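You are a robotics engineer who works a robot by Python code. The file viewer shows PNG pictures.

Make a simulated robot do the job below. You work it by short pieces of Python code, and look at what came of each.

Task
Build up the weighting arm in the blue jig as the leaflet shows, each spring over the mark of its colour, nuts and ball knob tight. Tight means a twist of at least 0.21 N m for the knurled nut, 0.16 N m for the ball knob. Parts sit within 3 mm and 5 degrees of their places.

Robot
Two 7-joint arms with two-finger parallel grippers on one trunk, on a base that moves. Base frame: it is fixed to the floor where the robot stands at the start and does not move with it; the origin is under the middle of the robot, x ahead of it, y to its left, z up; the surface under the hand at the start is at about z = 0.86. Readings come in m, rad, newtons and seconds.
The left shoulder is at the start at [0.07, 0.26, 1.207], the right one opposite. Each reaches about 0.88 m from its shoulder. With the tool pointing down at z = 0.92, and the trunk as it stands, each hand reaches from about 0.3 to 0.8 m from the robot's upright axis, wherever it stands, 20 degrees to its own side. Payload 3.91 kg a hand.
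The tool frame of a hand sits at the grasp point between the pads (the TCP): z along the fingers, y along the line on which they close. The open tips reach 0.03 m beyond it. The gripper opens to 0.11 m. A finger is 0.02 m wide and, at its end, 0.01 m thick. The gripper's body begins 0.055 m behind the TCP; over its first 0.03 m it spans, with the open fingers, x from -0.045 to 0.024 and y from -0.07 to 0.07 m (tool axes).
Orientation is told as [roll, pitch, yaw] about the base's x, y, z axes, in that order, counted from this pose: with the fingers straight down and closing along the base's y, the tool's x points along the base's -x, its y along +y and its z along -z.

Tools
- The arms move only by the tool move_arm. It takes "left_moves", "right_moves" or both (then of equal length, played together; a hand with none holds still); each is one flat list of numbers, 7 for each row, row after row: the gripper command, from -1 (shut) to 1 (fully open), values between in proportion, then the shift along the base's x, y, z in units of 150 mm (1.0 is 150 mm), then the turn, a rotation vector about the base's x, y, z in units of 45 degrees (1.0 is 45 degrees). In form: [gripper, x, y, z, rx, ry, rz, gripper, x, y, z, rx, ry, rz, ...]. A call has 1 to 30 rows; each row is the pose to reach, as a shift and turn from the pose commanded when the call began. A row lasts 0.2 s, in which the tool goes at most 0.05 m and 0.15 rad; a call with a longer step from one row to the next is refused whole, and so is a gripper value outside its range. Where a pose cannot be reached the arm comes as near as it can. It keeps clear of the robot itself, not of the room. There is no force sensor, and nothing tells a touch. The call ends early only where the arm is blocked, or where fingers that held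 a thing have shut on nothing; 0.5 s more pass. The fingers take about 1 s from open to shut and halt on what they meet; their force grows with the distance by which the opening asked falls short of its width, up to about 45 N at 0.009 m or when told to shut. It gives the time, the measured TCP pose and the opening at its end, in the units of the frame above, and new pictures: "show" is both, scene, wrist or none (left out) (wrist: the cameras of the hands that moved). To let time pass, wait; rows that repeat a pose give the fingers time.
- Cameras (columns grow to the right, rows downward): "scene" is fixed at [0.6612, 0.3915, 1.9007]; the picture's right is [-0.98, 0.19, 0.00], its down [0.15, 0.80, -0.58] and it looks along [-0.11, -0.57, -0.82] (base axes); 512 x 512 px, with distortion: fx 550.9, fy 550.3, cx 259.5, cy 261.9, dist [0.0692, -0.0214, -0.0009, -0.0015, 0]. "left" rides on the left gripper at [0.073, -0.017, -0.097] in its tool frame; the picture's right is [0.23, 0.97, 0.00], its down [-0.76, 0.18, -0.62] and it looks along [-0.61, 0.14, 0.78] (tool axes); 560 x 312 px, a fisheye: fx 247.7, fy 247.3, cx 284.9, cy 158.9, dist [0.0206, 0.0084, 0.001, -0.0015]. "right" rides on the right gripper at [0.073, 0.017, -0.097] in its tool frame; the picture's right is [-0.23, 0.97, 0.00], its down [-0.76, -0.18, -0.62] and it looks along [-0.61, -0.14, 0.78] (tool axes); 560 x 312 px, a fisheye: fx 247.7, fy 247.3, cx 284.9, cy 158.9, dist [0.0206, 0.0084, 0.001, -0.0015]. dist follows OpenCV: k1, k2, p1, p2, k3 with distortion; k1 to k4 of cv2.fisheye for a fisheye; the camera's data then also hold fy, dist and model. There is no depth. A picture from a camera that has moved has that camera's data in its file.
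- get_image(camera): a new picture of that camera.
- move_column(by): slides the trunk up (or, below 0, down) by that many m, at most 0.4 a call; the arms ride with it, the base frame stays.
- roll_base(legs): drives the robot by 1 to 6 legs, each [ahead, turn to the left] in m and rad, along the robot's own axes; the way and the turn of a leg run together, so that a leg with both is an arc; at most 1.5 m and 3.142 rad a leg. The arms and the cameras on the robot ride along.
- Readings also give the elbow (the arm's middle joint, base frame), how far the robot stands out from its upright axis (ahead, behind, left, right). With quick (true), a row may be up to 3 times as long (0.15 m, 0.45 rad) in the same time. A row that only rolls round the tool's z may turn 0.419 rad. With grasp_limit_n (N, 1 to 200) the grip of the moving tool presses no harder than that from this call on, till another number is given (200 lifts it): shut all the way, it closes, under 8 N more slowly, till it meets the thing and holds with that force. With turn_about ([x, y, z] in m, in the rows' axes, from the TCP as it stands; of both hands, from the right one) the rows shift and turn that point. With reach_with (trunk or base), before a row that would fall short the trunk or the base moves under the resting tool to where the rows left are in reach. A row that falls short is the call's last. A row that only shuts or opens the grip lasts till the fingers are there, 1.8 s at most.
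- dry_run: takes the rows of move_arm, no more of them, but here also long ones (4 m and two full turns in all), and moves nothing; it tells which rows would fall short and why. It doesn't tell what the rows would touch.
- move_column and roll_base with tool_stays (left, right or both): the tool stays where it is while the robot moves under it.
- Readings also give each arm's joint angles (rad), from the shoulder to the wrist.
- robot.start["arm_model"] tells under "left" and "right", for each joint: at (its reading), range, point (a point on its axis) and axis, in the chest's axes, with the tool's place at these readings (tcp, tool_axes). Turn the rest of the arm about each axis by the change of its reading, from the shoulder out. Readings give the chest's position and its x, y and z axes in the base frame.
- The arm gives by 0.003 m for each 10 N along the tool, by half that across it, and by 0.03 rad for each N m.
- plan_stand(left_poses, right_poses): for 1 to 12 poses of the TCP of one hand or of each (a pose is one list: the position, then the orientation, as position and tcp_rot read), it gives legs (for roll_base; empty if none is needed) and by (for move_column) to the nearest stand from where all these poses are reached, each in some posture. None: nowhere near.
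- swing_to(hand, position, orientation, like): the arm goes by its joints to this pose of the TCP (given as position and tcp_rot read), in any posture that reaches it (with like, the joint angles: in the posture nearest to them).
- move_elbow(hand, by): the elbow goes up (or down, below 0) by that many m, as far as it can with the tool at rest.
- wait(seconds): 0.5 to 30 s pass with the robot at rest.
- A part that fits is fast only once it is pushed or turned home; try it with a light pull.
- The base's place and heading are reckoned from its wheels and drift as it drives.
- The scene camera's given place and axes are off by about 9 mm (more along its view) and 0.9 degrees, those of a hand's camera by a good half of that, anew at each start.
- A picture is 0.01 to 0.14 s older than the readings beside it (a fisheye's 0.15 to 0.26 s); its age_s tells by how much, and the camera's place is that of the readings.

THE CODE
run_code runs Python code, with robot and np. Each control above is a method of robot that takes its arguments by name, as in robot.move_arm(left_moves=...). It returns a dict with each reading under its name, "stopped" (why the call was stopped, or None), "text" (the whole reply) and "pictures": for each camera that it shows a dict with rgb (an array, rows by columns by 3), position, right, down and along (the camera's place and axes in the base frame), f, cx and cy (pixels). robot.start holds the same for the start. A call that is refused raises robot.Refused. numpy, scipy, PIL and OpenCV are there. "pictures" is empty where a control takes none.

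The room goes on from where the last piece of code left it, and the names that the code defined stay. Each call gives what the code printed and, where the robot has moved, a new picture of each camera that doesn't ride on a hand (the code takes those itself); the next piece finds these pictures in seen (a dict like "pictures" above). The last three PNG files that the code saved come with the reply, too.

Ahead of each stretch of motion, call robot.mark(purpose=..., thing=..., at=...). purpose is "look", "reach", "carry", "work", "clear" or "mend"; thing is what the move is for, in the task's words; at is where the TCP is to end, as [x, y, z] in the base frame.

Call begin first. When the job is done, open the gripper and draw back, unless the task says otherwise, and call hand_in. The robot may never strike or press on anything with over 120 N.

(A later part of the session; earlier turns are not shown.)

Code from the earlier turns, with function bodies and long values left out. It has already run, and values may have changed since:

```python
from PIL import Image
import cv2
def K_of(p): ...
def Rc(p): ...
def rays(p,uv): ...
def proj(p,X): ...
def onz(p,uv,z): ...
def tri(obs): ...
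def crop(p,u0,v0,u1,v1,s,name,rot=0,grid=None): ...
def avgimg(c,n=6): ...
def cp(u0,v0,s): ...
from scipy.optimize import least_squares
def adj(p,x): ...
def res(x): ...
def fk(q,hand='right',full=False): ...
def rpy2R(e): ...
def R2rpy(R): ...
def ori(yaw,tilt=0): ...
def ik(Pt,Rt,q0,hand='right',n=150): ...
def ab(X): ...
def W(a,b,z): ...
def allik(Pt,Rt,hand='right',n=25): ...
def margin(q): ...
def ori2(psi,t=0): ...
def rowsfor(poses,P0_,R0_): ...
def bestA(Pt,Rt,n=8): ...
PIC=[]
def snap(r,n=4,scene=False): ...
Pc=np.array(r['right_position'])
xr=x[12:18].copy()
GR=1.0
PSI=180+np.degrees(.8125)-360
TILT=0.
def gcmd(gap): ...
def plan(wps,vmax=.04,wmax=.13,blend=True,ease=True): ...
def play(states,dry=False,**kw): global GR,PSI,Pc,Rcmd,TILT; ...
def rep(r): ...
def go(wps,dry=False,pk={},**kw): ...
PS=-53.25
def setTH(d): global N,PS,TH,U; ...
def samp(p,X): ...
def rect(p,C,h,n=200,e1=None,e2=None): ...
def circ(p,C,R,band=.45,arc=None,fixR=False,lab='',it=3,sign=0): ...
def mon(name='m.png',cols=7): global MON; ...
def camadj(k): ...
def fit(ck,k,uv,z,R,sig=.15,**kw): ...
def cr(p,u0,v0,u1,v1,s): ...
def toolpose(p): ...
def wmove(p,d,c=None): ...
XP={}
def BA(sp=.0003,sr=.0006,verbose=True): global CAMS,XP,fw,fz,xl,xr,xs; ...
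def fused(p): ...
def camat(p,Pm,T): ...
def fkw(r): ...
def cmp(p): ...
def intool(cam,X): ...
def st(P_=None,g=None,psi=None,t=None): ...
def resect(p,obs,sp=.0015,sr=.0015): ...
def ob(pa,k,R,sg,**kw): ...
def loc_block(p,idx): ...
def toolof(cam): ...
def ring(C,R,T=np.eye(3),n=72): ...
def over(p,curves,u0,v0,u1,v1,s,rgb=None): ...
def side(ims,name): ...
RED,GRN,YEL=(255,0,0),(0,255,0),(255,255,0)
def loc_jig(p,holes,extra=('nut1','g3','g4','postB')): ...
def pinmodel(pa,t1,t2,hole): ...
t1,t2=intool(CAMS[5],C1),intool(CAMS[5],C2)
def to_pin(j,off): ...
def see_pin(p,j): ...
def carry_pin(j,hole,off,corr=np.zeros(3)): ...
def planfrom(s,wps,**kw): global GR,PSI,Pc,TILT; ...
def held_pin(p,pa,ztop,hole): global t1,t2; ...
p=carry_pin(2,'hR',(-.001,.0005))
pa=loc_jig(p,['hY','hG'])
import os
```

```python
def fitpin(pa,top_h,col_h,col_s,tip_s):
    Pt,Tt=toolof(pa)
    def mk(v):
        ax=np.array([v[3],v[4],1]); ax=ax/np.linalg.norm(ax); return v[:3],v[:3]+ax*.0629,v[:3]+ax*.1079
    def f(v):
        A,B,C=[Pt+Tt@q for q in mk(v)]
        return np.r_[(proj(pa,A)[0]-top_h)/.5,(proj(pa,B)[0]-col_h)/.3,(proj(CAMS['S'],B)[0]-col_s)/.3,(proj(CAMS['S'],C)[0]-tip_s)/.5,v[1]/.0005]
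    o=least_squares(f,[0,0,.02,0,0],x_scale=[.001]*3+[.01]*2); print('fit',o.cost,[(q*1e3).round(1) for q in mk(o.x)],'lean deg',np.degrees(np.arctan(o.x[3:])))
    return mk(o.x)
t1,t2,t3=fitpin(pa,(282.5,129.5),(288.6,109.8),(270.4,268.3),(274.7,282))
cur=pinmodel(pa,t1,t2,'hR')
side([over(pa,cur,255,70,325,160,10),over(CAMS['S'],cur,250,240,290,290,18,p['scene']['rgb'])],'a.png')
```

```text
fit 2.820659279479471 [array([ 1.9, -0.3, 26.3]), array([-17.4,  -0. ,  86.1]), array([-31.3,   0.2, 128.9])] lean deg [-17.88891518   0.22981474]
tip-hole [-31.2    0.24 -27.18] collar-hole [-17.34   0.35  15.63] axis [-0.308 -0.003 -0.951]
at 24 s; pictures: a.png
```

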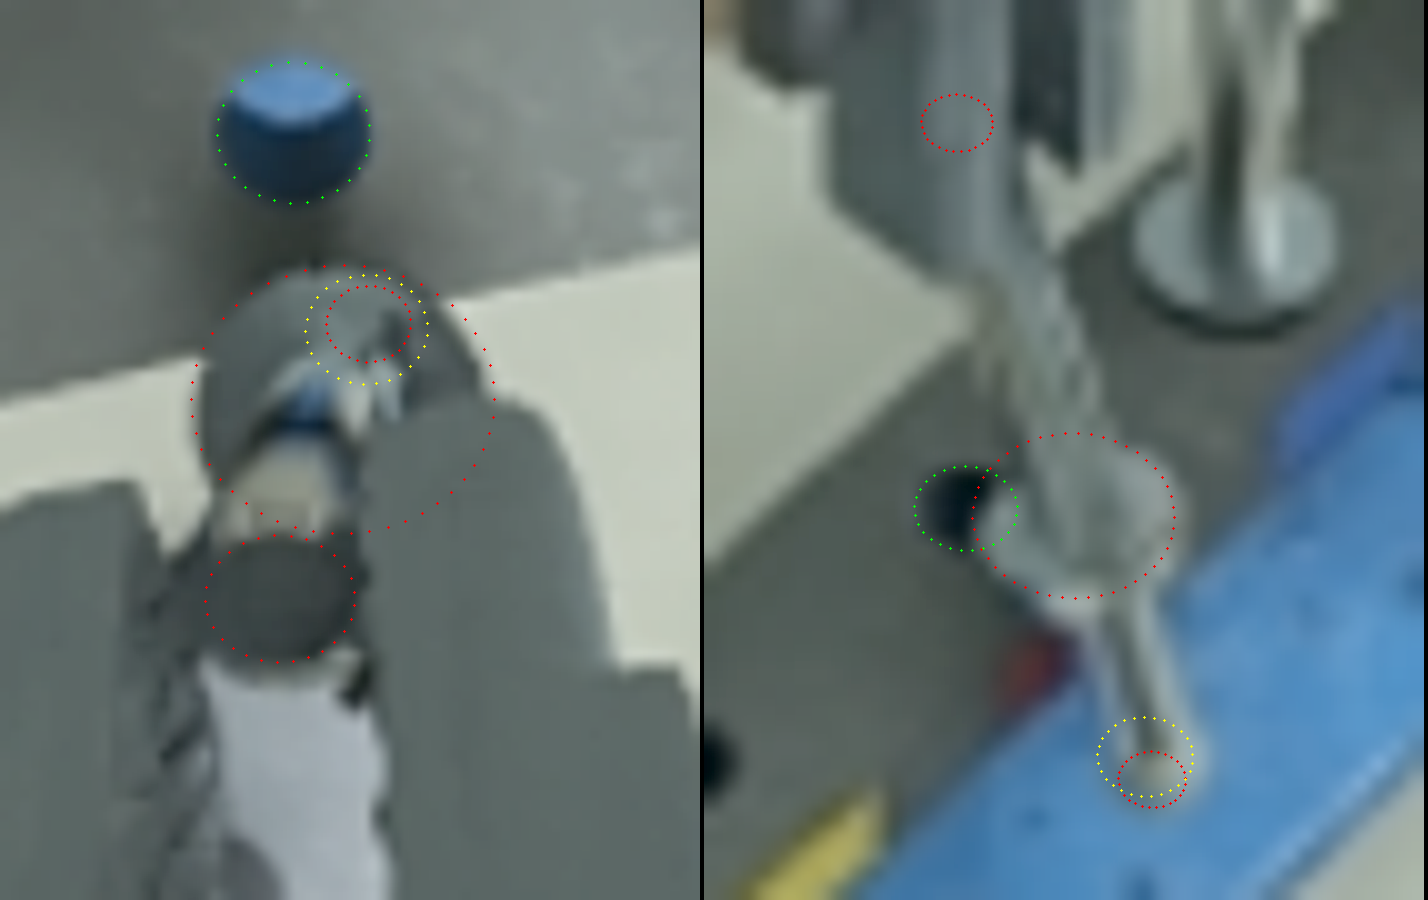

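```python
def tcp_for(X,tl,psi,t): return X-ori2(psi,t)@tl
H=XP['hR']+W(-.001,0,0)
wps=[(tcp_for(H+W(-.029,0,.013),t3,PS,5),PS,5,-1,.012),(tcp_for(H+W(0,0,.013),t3,PS,17.9),PS,17.9,-1,.012),(tcp_for(H+W(0,0,.008),t3,PS,17.9),PS,17.9,-1,.006)]
txt=go(wps,dry=True,pk=dict(wmax=.06)); print(txt)
if 'every row' in txt:
    robot.mark(purpose='mend',thing='second pin, slipped in the fingers',at=wps[-1][0].tolist())
    r=go(wps,pk=dict(wmax=.06)); p=snap(r,scene=True); cmp(p)
    pa=loc_jig(p,['hY','hG']); MON=[]
    cur=pinmodel(pa,t1,t2,'hR')
    side([over(pa,cur,255,70,325,160,10),over(CAMS['S'],cur,245,230,285,280,18,p['scene']['rgb'])],'a.png')
```

```text
every row is in reach
t 26.7 cmd ab [0.5267 0.2484 1.0636] psi -52.0 tilt 17.9 err ab mm [0.1 0.2 0.3] mrad [-1.9  1.4 -1.8] gap 0.0113 q [0.332, 2.241, -0.586, 2.353, -1.204, 0.086, 0.677] cz 1.2081
   cam [-1.1  0.1 -0.3] [-0.3  1.2 -2.9]
   tcp [0.1 0.2 0.3] [-1.9  1.4 -1.8]
   fk  [ 0.6 -0.4  0.5] [-0.3  1.9 -0.8]
resect cost 4.2 d [ 0.2  -0.37  0.68] [ 1.2 -0.2  3.4] true-cmd [-0.14 -0.29  0.67] [0.1 1.2 1.1]
resect cost 4.4 d [ 0.19 -0.38  0.68] [ 1.2 -0.2  3.4] true-cmd [-0.15 -0.29  0.68] [0.1 1.1 1.1]
tip-hole [-1.3  -0.27  8.67] collar-hole [-1.25 -0.1  53.67] axis [-0.001 -0.004 -1.   ]
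at 27 s; pictures: scene, a.png
```

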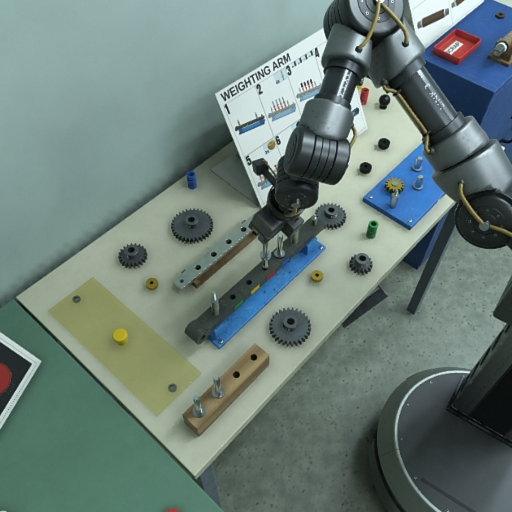

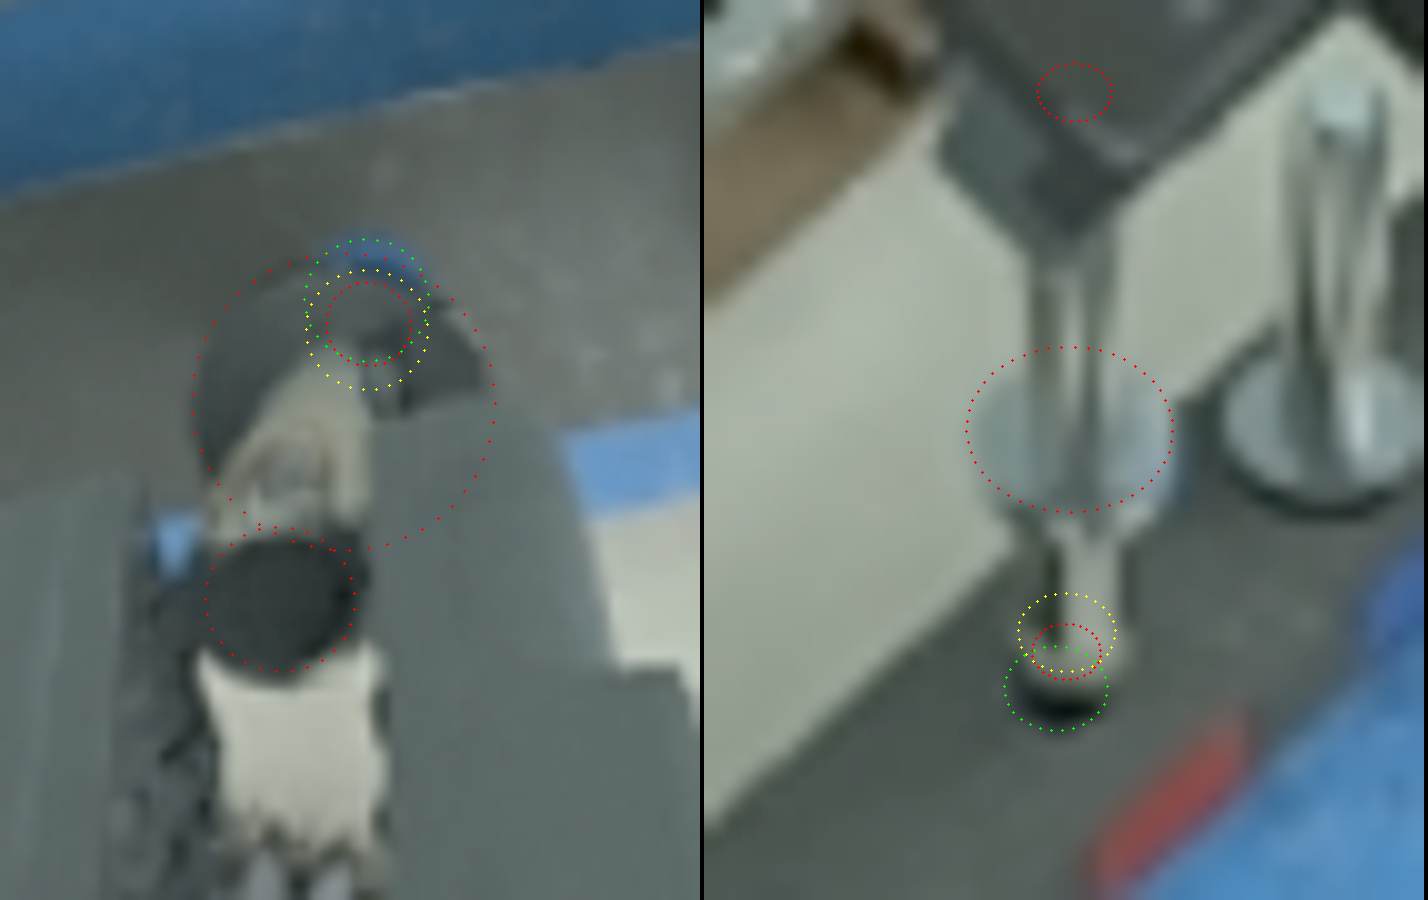

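```python
r=go([(Pc+W(.0021,.0002,-.006),PS,17.9,-1,.005)]); p=snap(r,scene=True); cmp(p)
pa=loc_jig(p,['hY','hG']); MON=[]
cur=pinmodel(pa,t1,t2,'hR')
side([over(pa,cur,255,70,325,160,8),over(CAMS['S'],cur,250,235,280,280,16,p['scene']['rgb']),over(CAMS['S'],[],250,235,280,280,16,p['scene']['rgb'])],'a.png')
```

```text
t 27.5 cmd ab [0.5288 0.2486 1.0576] psi -52.0 tilt 17.9 err ab mm [-0.6  0.1  1.5] mrad [-0.9  2.4 -3.5] gap 0.0113 q [0.333, 2.229, -0.6, 2.347, -1.203, 0.072, 0.672] cz 1.2081
   cam [-0.7 -1.2  0.3] [-1.5  2.5 -0.7]
   tcp [-0.6  0.1  1.5] [-0.9  2.4 -3.5]
   fk  [ 0.8 -0.9  1.4] [-1.3  2.6 -2.1]
resect cost 2.9 d [ 0.07 -0.1   0.55] [ 0.5 -0.   2.2] true-cmd [-0.34 -0.46  1.13] [-0.7  2.4  0.1]
resect cost 3.0 d [ 0.04 -0.09  0.62] [ 0.6 -0.   2.4] true-cmd [-0.37 -0.44  1.19] [-0.6  2.4  0.3]
tip-hole [ 0.41 -0.32  3.17] collar-hole [ 0.51 -0.12 48.17] axis [-0.002 -0.004 -1.   ]
at 27 s; pictures: scene, a.png
```

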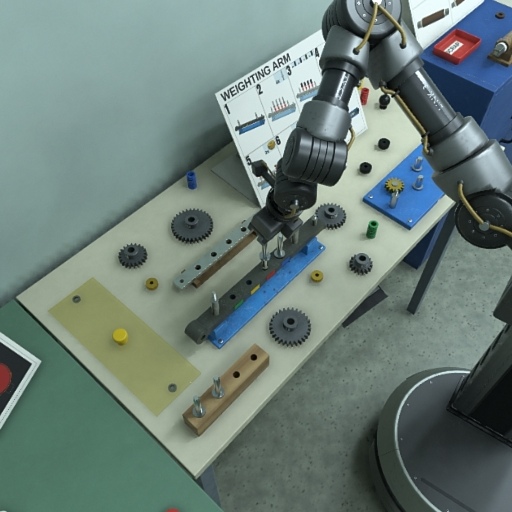

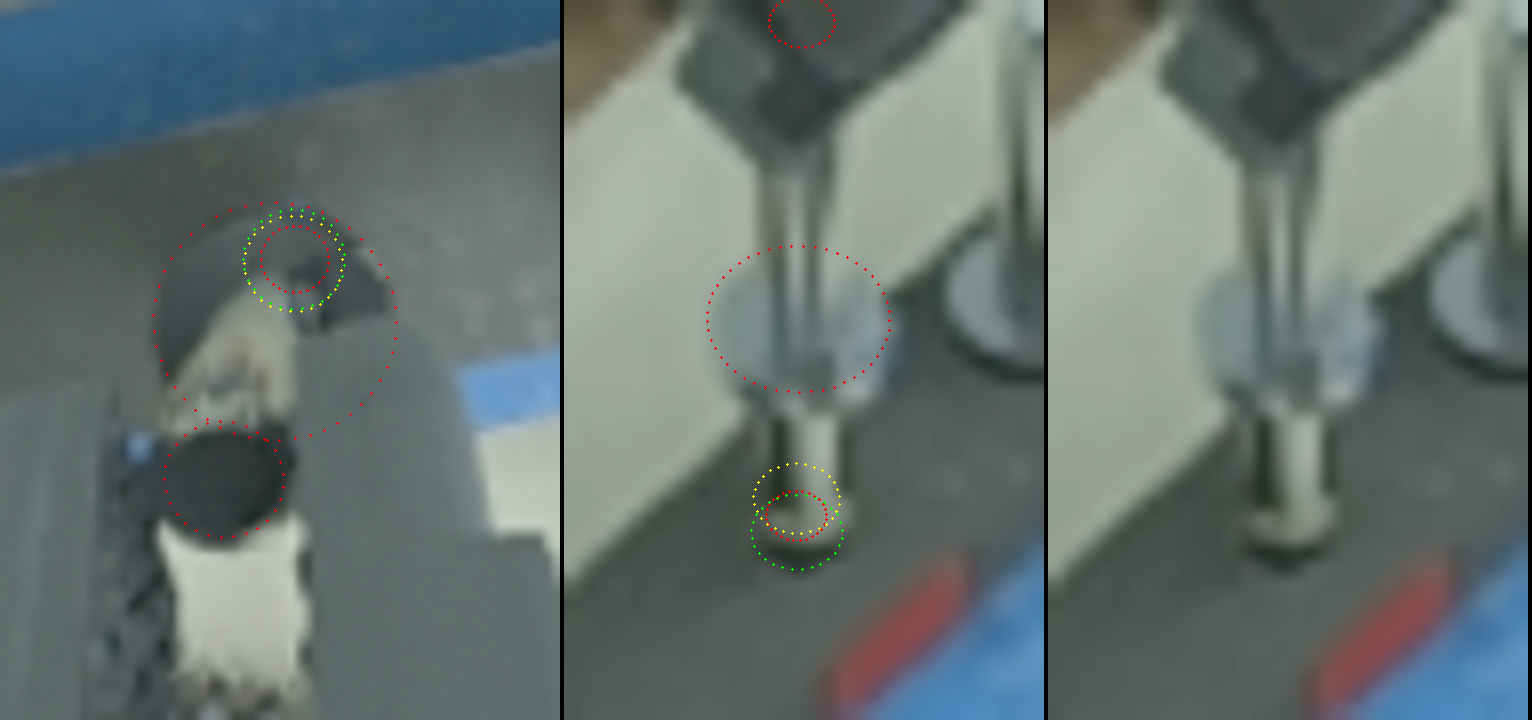

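```python
robot.mark(purpose='carry',thing='second pin',at=(Pc+[0,0,-.042]).tolist())
r=go([(Pc+W(.0005,.0003,-.003),PS,17.9,-1,.004),(Pc+W(.0005,.0003,-.016),PS,17.9,-1,.005)]); p=snap(r,scene=True)
pa=loc_jig(p,['hY','hG']); MON=[]
cur=pinmodel(pa,t1,t2,'hR')
side([over(pa,cur,255,70,325,160,8),over(CAMS['S'],cur,250,235,280,280,16,p['scene']['rgb']),over(CAMS['S'],[],250,235,280,280,16,p['scene']['rgb'])],'a.png')
```

```text
t 28.7 cmd ab [0.5293 0.2489 1.0416] psi -52.0 tilt 17.9 err ab mm [-0.5  0.1 -0. ] mrad [ 1.   1.4 -2.8] gap 0.0113 q [0.323, 2.192, -0.625, 2.351, -1.197, 0.021, 0.686] cz 1.2081
resect cost 3.2 d [ 1.03 -0.53  1.91] [0.1 0.1 2.7] true-cmd [ 0.65 -0.62  1.92] [1.2 1.4 0.2]
resect cost 3.3 d [ 1.02 -0.53  1.92] [0.1 0.1 2.7] true-cmd [ 0.64 -0.61  1.93] [1.2 1.4 0.3]
tip-hole [  2.06   0.05 -12.08] collar-hole [ 2.11  0.16 32.92] axis [-0.001 -0.003 -1.   ]
at 29 s; pictures: scene, a.png
```

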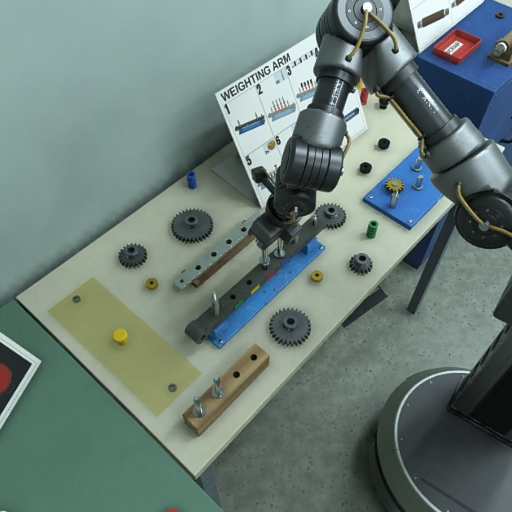

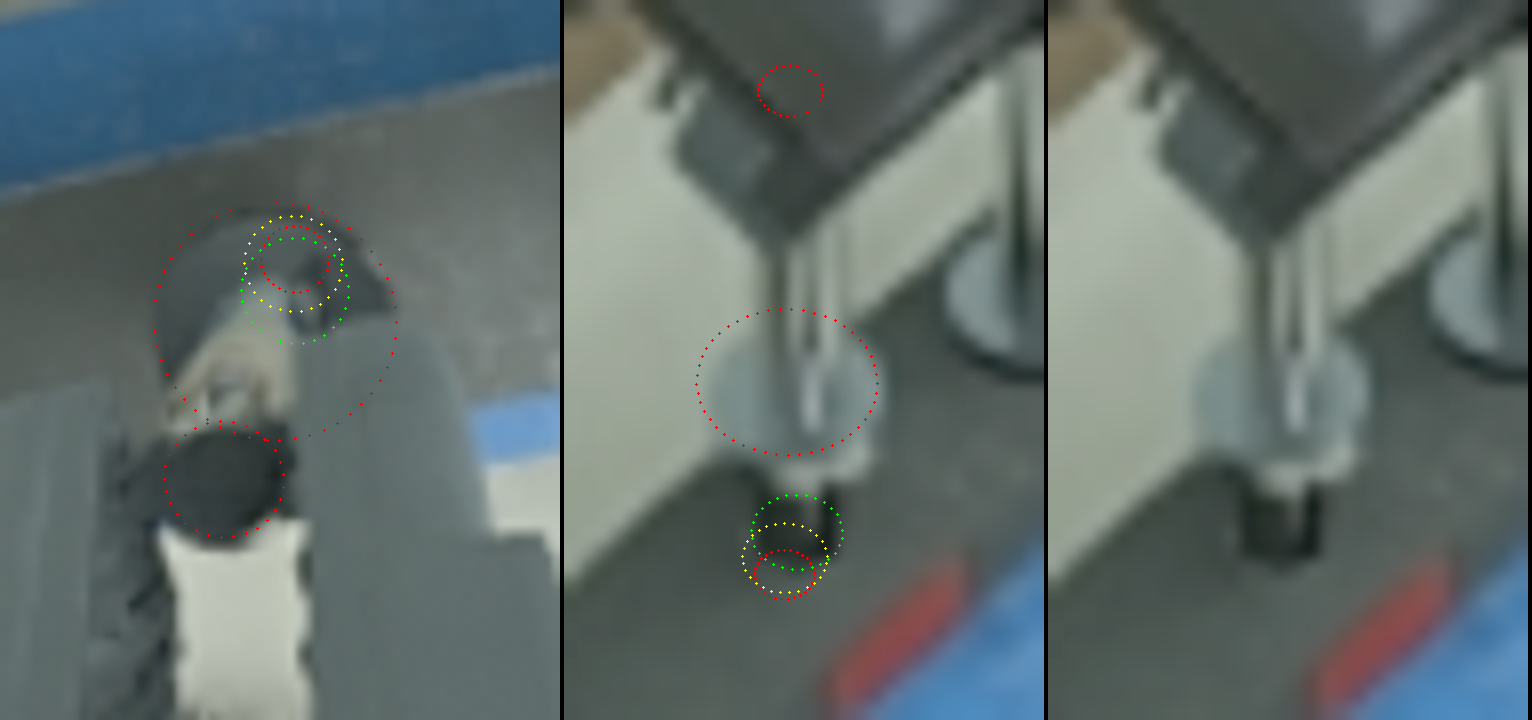

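```python
tgt=Pc+W(-.0015,0,-.027)
r=play(plan([(Pc+W(-.001,0,-.005),PS,17.9,-1,.006),(tgt,PS,17.9,-1,.007)])+[st(tgt),st(tgt,gcmd(.026))])
p=snap(r,scene=True); pa=loc_jig(p,['hY','hG'],extra=('nut1','g3','g4')); MON=[]
cur=[(ring(XP['hR']+[0,0,.005],.012,n=50),RED),(ring(XP['hR']+[0,0,.068],.0041,n=30),RED)]
side([over(pa,cur,250,60,320,195,5),over(CAMS['S'],cur,250,235,280,280,14,p['scene']['rgb'])],'b.png')
def to_pin(j,off):
    tgt=XP['c%d'%j]*[1,1,0]+W(off[0],off[1],.960)
    robot.mark(purpose='reach',thing='pin %d'%j,at=tgt.tolist())
    g=gcmd(.026); B=Pc*[1,1,0]
    r=go([(B+[0,0,1.038],PS,TILT,g,.03),(B+W(-.03,.015,1.054),PS,TILT*.7,g),(tgt+W(.01,-.02,.085),PS,0,g),(tgt+[0,0,.06],PS,0,g,.025),(tgt,PS,0,g,.022)])
    p=snap(r,scene=True); cmp(p); return p
p=to_pin(3,(-.001,.002)); crop(p,0,0,560,312,2,'a.png')
pa,d=see_pin(p,3)
```

```text
t 30.4 cmd ab [0.5278 0.2489 1.0146] psi -52.0 tilt 17.9 err ab mm [-0.5  0.   0.3] mrad [-2.9  3.4 -2.1] gap 0.0266 q [0.302, 2.131, -0.661, 2.354, -1.189, -0.059, 0.705] cz 1.2066
resect cost 3.1 d [ 0.27 -0.98  0.23] [ 0.5 -0.7  3.3] true-cmd [ 0.07 -1.32  0.45] [-0.6  1.8  0.9]
resect cost 3.1 d [ 0.26 -0.98  0.23] [ 0.5 -0.7  3.3] true-cmd [ 0.06 -1.33  0.45] [-0.6  1.8  0.9]
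t 33.5 cmd ab [0.4161 0.5143 0.96  ] psi -52.0 tilt 0.0 err ab mm [-2.2 -0.8 -0.9] mrad [ 2.  -0.  -5.1] gap 0.0266 q [-0.857, 2.297, 0.264, 1.628, -0.819, 0.41, 0.792] cz 1.2061
   cam [-2.9 -2.1 -0.3] [-0.3 -1.4 -5.1]
   tcp [-2.2 -0.8 -0.9] [ 2.  -0.  -5.1]
   fk  [-1.9 -2.7 -1.9] [ 1.2 -0.4 -5.6]
resect cost 0.1 d [ 0.77 -0.2  -0.07] [ 0.  -0.1  0.2] true-cmd [-0.93 -1.16 -0.48] [ 0.8 -0.8 -5. ]
resect cost 18.0 d [ 0.91 -1.36 -0.98] [-0.4  0.3 -1.5] true-cmd [-0.78 -2.32 -1.39] [ 0.4 -0.4 -6.6]
pin in tool [ 1.76 -0.32 12.74] [ 0.0018 -0.0003 -0.0123]
at 34 s; pictures: scene, b.png, a.png, m.png
```

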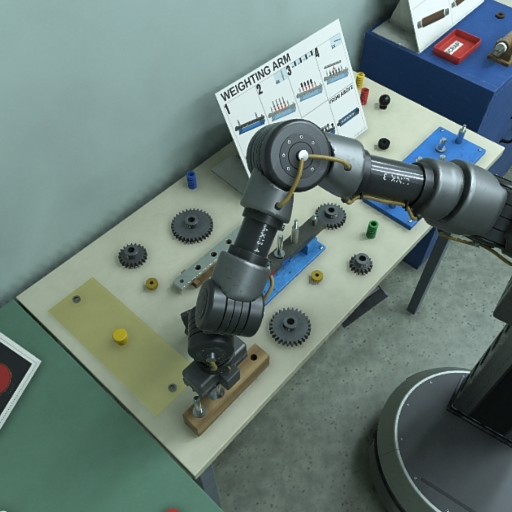

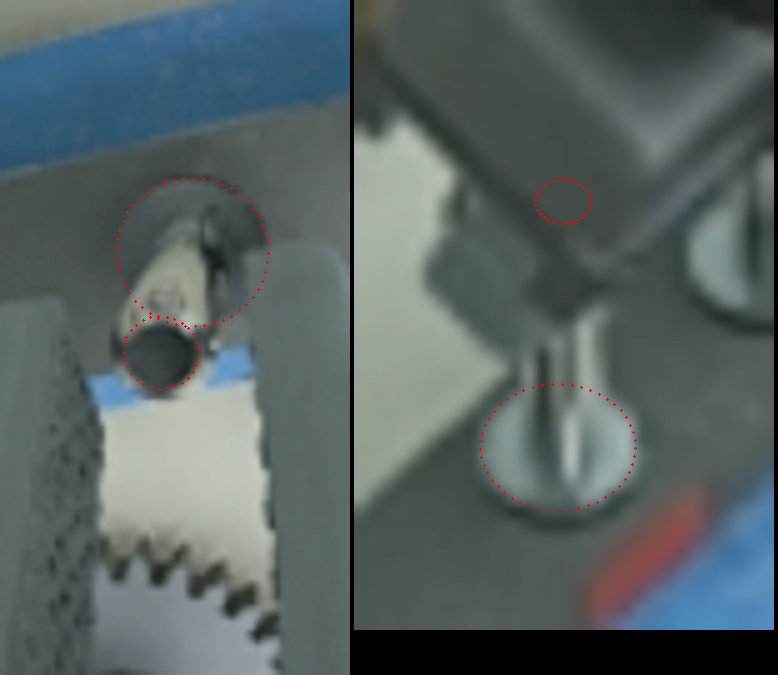

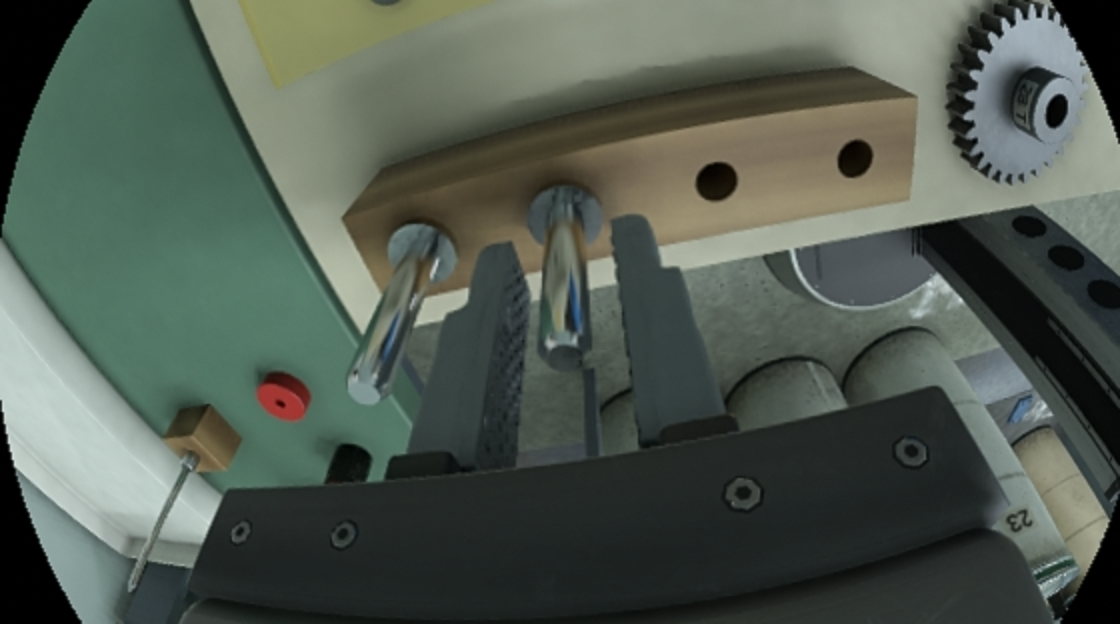

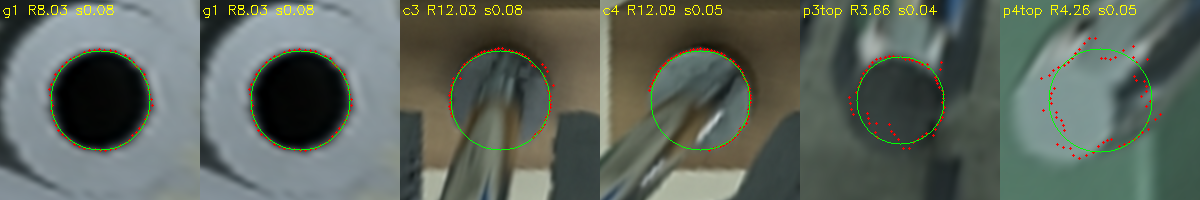

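```python
def pull_pin(j,corr=np.zeros(3)):
    P1=Pc+corr
    r=play(([st(P1)] if corr.any() else [])+[st(P1,-1)],grasp_limit_n=28); pA=snap(r,2)
    robot.mark(purpose='carry',thing='pin %d'%j,at=(Pc+[0,0,.052]).tolist())
    r=go([(Pc+[0,0,.052],PS,0,-1,.009)]); pB=snap(r,2)
    side([over(pA,[],240,60,330,200,6),over(pB,[],240,60,330,200,6)],'a.png')
pull_pin(3)
```

```text
t 34.7 cmd ab [0.4161 0.5143 0.96  ] psi -52.0 tilt 0.0 err ab mm [-2.2 -0.5 -1.1] mrad [ 2.  -0.  -5.1] gap 0.0112 q [-0.857, 2.297, 0.264, 1.627, -0.819, 0.412, 0.792] cz 1.2061
t 36.6 cmd ab [0.4161 0.5143 1.012 ] psi -52.0 tilt 0.0 err ab mm [-1.5 -1.3  0.1] mrad [ 2.  -0.  -5.1] gap 0.0112 q [-0.731, 2.323, 0.239, 1.63, -0.895, 0.497, 0.766] cz 1.2061
at 37 s; pictures: scene, a.png
```

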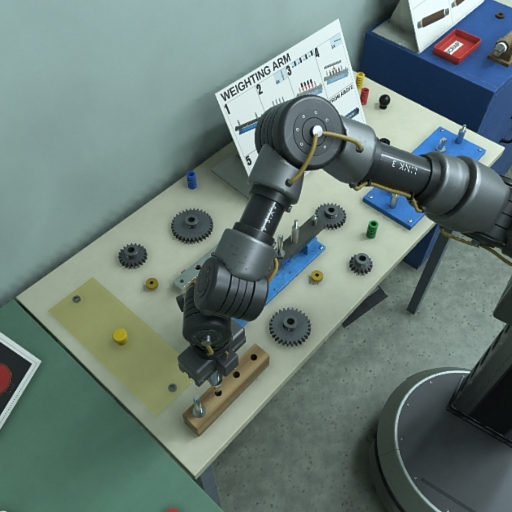

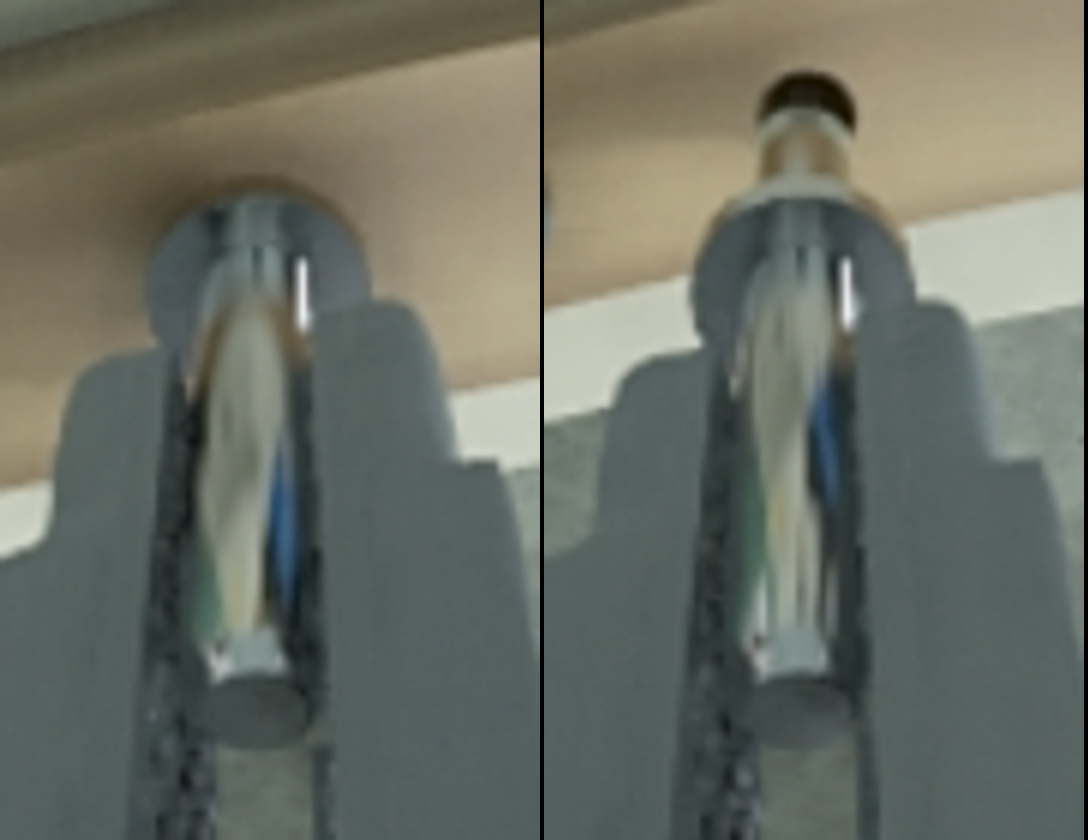

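```python
def carry_pin(j,hole,off):
    tgt=XP[hole]*[1,1,0]+W(off[0],off[1],1.0245)
    robot.mark(purpose='carry',thing='pin %d'%j,at=(XP[hole]*[1,1,0]+[0,0,.98]).tolist())
    r=go([(Pc+W(.005,-.03,.026),PS,0,-1,.03),(tgt+W(-.04,.012,.02),PS,0,-1),(tgt+[0,0,.016],PS,0,-1,.025),(tgt,PS,0,-1,.008)])
    p=snap(r,scene=True); return p
p=carry_pin(3,'hY',(-.0026,.0002))
pa=loc_jig(p,['hG'],extra=('nut1','g3','postB','stud')); held_pin(p,pa,-.012,'hY')
```

```text
t 39.9 cmd ab [0.5348 0.2983 1.0245] psi -52.0 tilt 0.0 err ab mm [-2.5 -0.8  1.2] mrad [ 2.  -0.  -5.1] gap 0.0112 q [0.351, 2.072, -0.639, 2.032, -1.143, 0.312, 0.44] cz 1.2061
resect cost 7.6 d [ 2.13 -0.59 -0.65] [-0.3 -0.4  0.3] true-cmd [ 0.47 -1.31  0.15] [ 1.  -0.4 -4.6]
resect cost 1.9 d [ 2.3  -0.63 -0.59] [0.2 0.5 0.8] true-cmd [ 0.64 -1.35  0.21] [ 1.5  0.5 -4. ]
top [ -0.2   -0.19 -12.  ] collar [ 1.64 -0.34 50.9 ]
tip-hole [ 0.96 -0.57  5.53] collar-hole [-0.34 -0.74 50.51] axis [ 0.029  0.004 -1.   ]
at 40 s; pictures: scene, a.png, m.png
```

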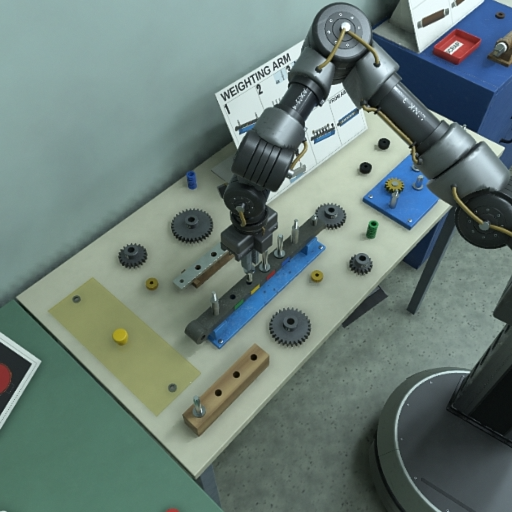

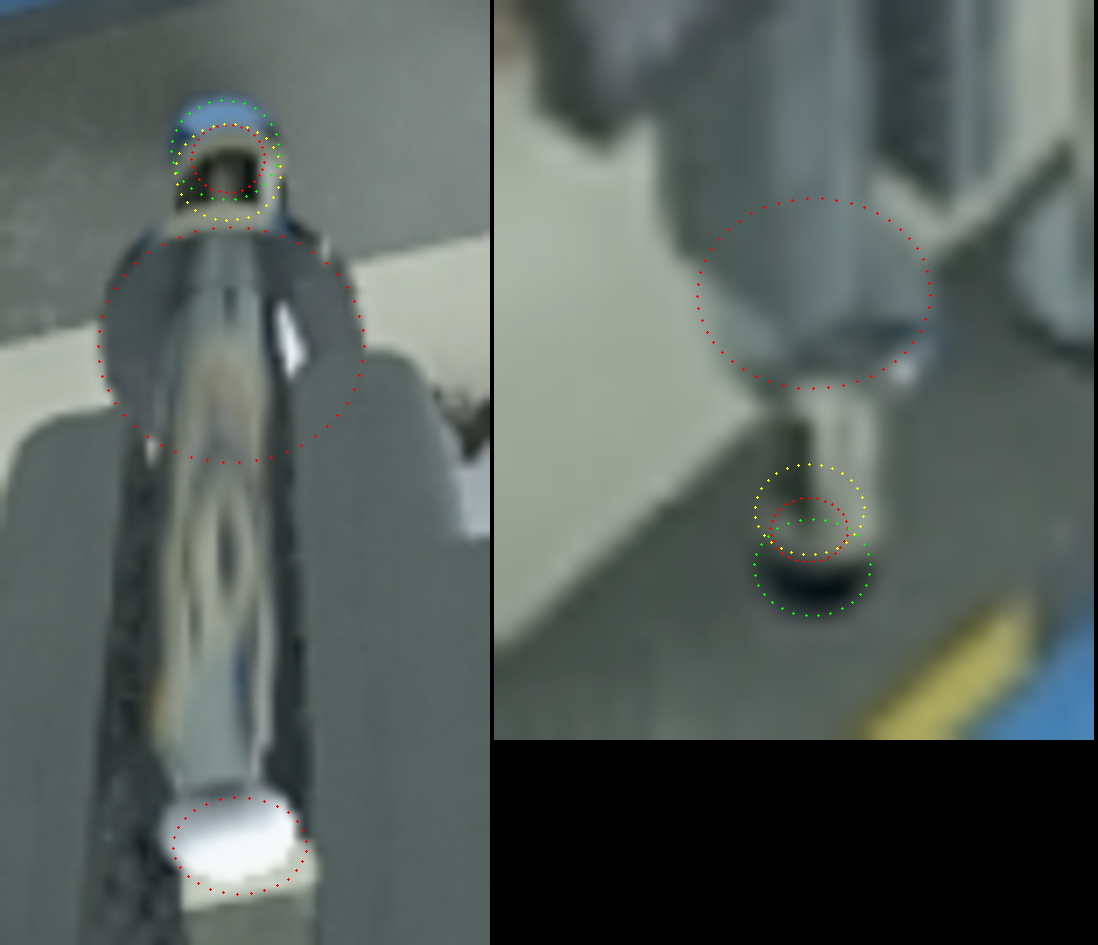

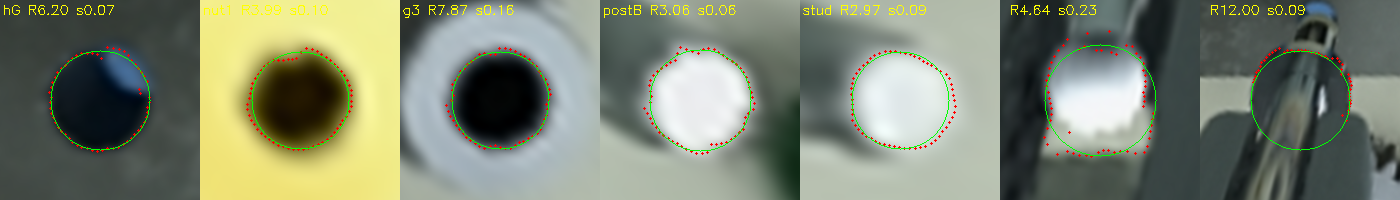

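```python
def shift(pA,pB,box):
    u0,v0,u1,v1=box; m=14
    A=cv2.resize(pA['rgb'][v0:v1,u0:u1],None,fx=4,fy=4,interpolation=cv2.INTER_CUBIC); B=cv2.resize(pB['rgb'][v0-m:v1+m,u0-m:u1+m],None,fx=4,fy=4,interpolation=cv2.INTER_CUBIC)
    M=cv2.matchTemplate(B,A,cv2.TM_CCOEFF_NORMED); _,mx,_,loc=cv2.minMaxLoc(M); return np.array(loc)/4-m,mx
def seat_pin(hole,corr,loc):
    pA=PIC[-1]
    r=go([(Pc+corr+[0,0,-.003],PS,0,-1,.004),(Pc+corr+[0,0,-.017],PS,0,-1,.006)],grasp_limit_n=14); p=snap(r,scene=True)
    pa=loc(p); MON.clear(); lag=toolof(pa)[0][2]-Pc[2]; sh,q=shift(pA,p,(274,168,291,187)); print('lag',lag,'slip',sh,q)
    u,v=proj(CAMS['S'],XP[hole])[0].astype(int)
    ims=[over(pa,[],250,60,320,195,5),over(CAMS['S'],[],u-15,v-27,u+15,v+10,14,p['scene']['rgb'])]
    ok=lag<.004 and abs(sh[1])<3
    if ok:
        tgt=Pc*[1,1,0]+[0,0,.9792]
        r=play(plan([(tgt,PS,0,-1,.008)])+[st(tgt),st(tgt,gcmd(.026))]); p=snap(r,scene=True)
        cur=[(ring(XP[hole]+[0,0,.005],.012,n=50),RED)]
        ims+=[over(p,[],250,60,320,195,5),over(CAMS['S'],cur,u-15,v-27,u+15,v+10,14,p['scene']['rgb'])]
    side(ims,'b.png'); return ok
ok=seat_pin('hY',W(.0002,.0009,0),lambda p:loc_jig(p,['hG'],extra=('nut1','g3','postB','stud')))
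if ok:
    p=to_pin(4,(.0003,.0026)); crop(p,0,0,560,312,2,'a.png')
```

```text
t 41.1 cmd ab [0.535  0.2992 1.0075] psi -52.0 tilt 0.0 err ab mm [-1.3 -0.2  1.7] mrad [-3.   0.  -6.1] gap 0.0117 q [0.339, 2.04, -0.654, 2.025, -1.133, 0.279, 0.44] cz 1.2061
resect cost 4.0 d [ 1.21 -0.04  1.31] [0.9 0.5 3.3] true-cmd [ 0.15 -0.52  2.27] [-2.3  0.1 -3.7]
resect cost 4.6 d [1.16 0.02 1.37] [1.  0.4 3.7] true-cmd [ 0.1  -0.46  2.33] [-2.2  0.1 -3.3]
lag 0.0023295131134219993 slip [0.   0.25] 0.9939791560173035
t 43.0 cmd ab [0.535  0.2992 0.9792] psi -52.0 tilt 0.0 err ab mm [-2.7  0.9  2.2] mrad [-3.   1.   1.9] gap 0.0257 q [0.326, 1.988, -0.695, 2.019, -1.105, 0.216, 0.435] cz 1.2061
t 46.7 cmd ab [0.4174 0.5645 0.96  ] psi -52.0 tilt 0.0 err ab mm [-0.7 -1.6 -1.2] mrad [ 0.   1.  -7.1] gap 0.0257 q [-0.99, 2.381, 0.326, 1.389, -0.819, 0.539, 0.731] cz 1.2076
   cam [-1.  -1.3 -0.9] [-0.6  0.1 -5. ]
   tcp [-0.7 -1.6 -1.2] [ 0.   1.  -7.1]
   fk  [-0.5 -1.2  0.2] [-2.1 -0.2 -6.7]
at 47 s; pictures: scene, b.png, a.png
```

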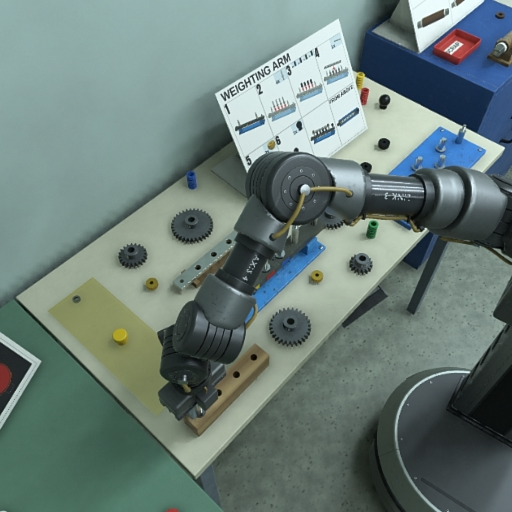

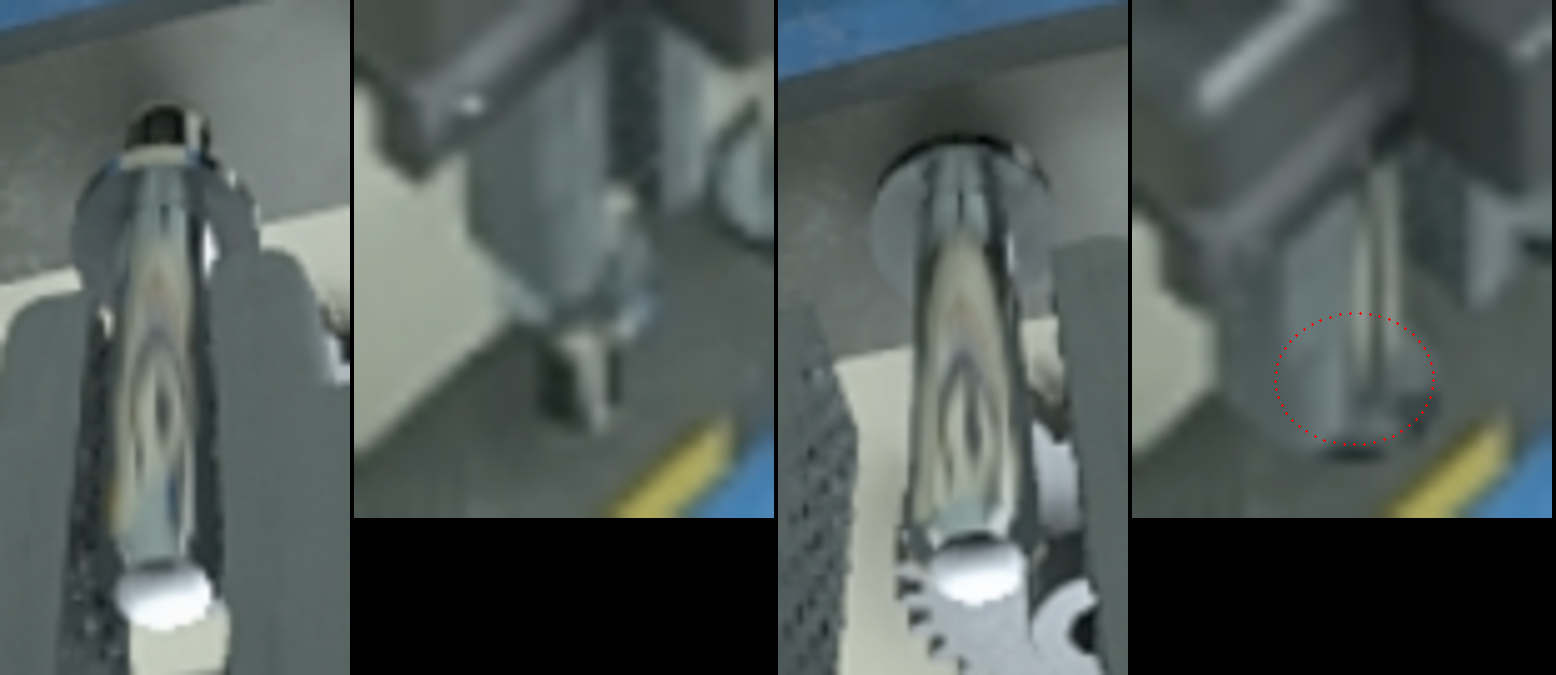

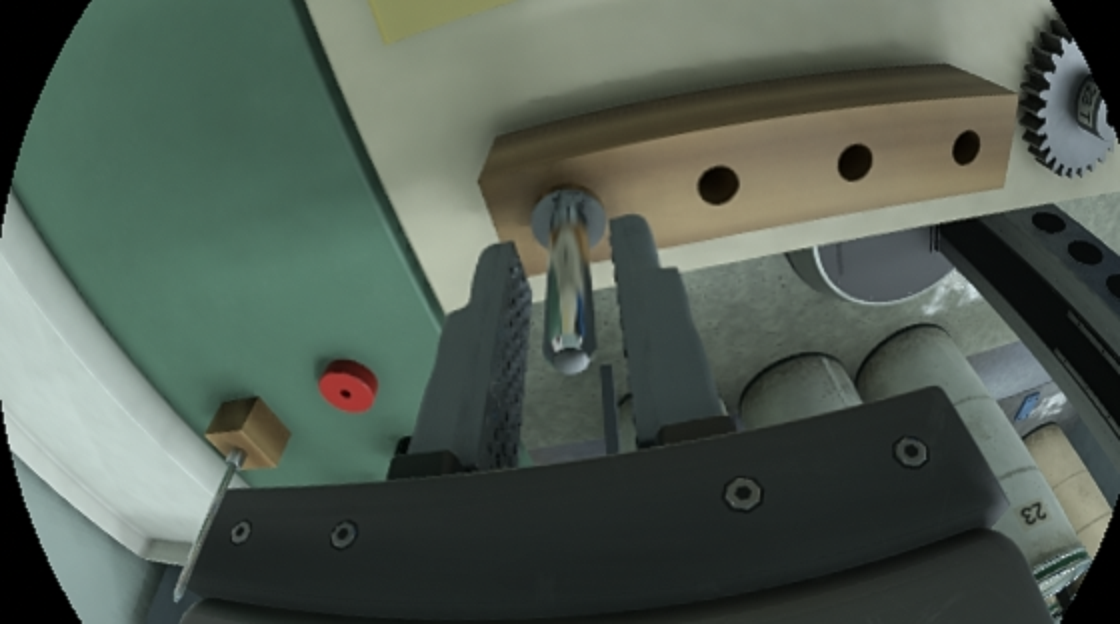

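```python
pull_pin(4); sh,q=shift(PIC[-2],PIC[-1],(274,168,291,187)); print(sh,q)
Image.open('a.png').save('b.png')
if abs(sh[1])<3 and q>.6:
    p=carry_pin(4,'hG',(-.0012,.001))
    for k in 'BRYG': XP['t'+k]=XP['h'+k]+[0,0,.068]; XP['c'+k]=XP['h'+k]+[0,0,.005]
    def loc4(p):
        pa=adj(fused(p),xr); n=len(MON)
        for it in range(2):
            del MON[n:]
            pa=resect(p,[ob(pa,'nut1',.004,.25,sign=1),ob(pa,'g3',.008,.25,sign=1),ob(pa,'postB',.003,.4,sign=-1)]+[ob(pa,'c'+k,.012,.4,band=.2,arc=(-125,125)) for k in 'BRY'])
        return pa
    pa=loc4(p); held_pin(p,pa,-.012,'hG')
```

```text
t 47.6 cmd ab [0.4174 0.5645 0.96  ] psi -52.0 tilt 0.0 err ab mm [-0.5 -1.3 -0.8] mrad [-1.   1.  -3.1] gap 0.0113 q [-0.99, 2.382, 0.326, 1.388, -0.817, 0.541, 0.726] cz 1.2076
t 49.5 cmd ab [0.4174 0.5645 1.012 ] psi -52.0 tilt 0.0 err ab mm [-0.6 -0.1  0.8] mrad [-1.   1.  -3.1] gap 0.0112 q [-0.878, 2.41, 0.295, 1.384, -0.888, 0.621, 0.696] cz 1.2076
[ 0.   -0.75] 0.9591349959373474
t 52.1 cmd ab [0.5361 0.3491 1.0245] psi -52.0 tilt 0.0 err ab mm [ 0.8  0.4 -0.7] mrad [-1.   1.  -3.1] gap 0.0112 q [0.096, 2.011, -0.374, 1.874, -1.183, 0.34, 0.417] cz 1.2076
resect cost 9.0 d [ 0.97 -0.69  0.78] [-2.1  1.2  0.4] true-cmd [ 1.34 -0.67 -0.12] [-3.2  1.3 -1.7]
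resect cost 2.3 d [ 1.46 -0.36  2.11] [-0.7  0.5  0.3] true-cmd [ 1.83 -0.35  1.21] [-1.9  0.6 -1.7]
top [ -0.8   -0.32 -12.  ] collar [ 1.45  0.08 50.9 ]
tip-hole [3.63 0.11 6.5 ] collar-hole [ 2.04  0.48 51.48] axis [ 0.035 -0.008 -0.999]
at 52 s; pictures: scene, b.png, a.png, m.png
```

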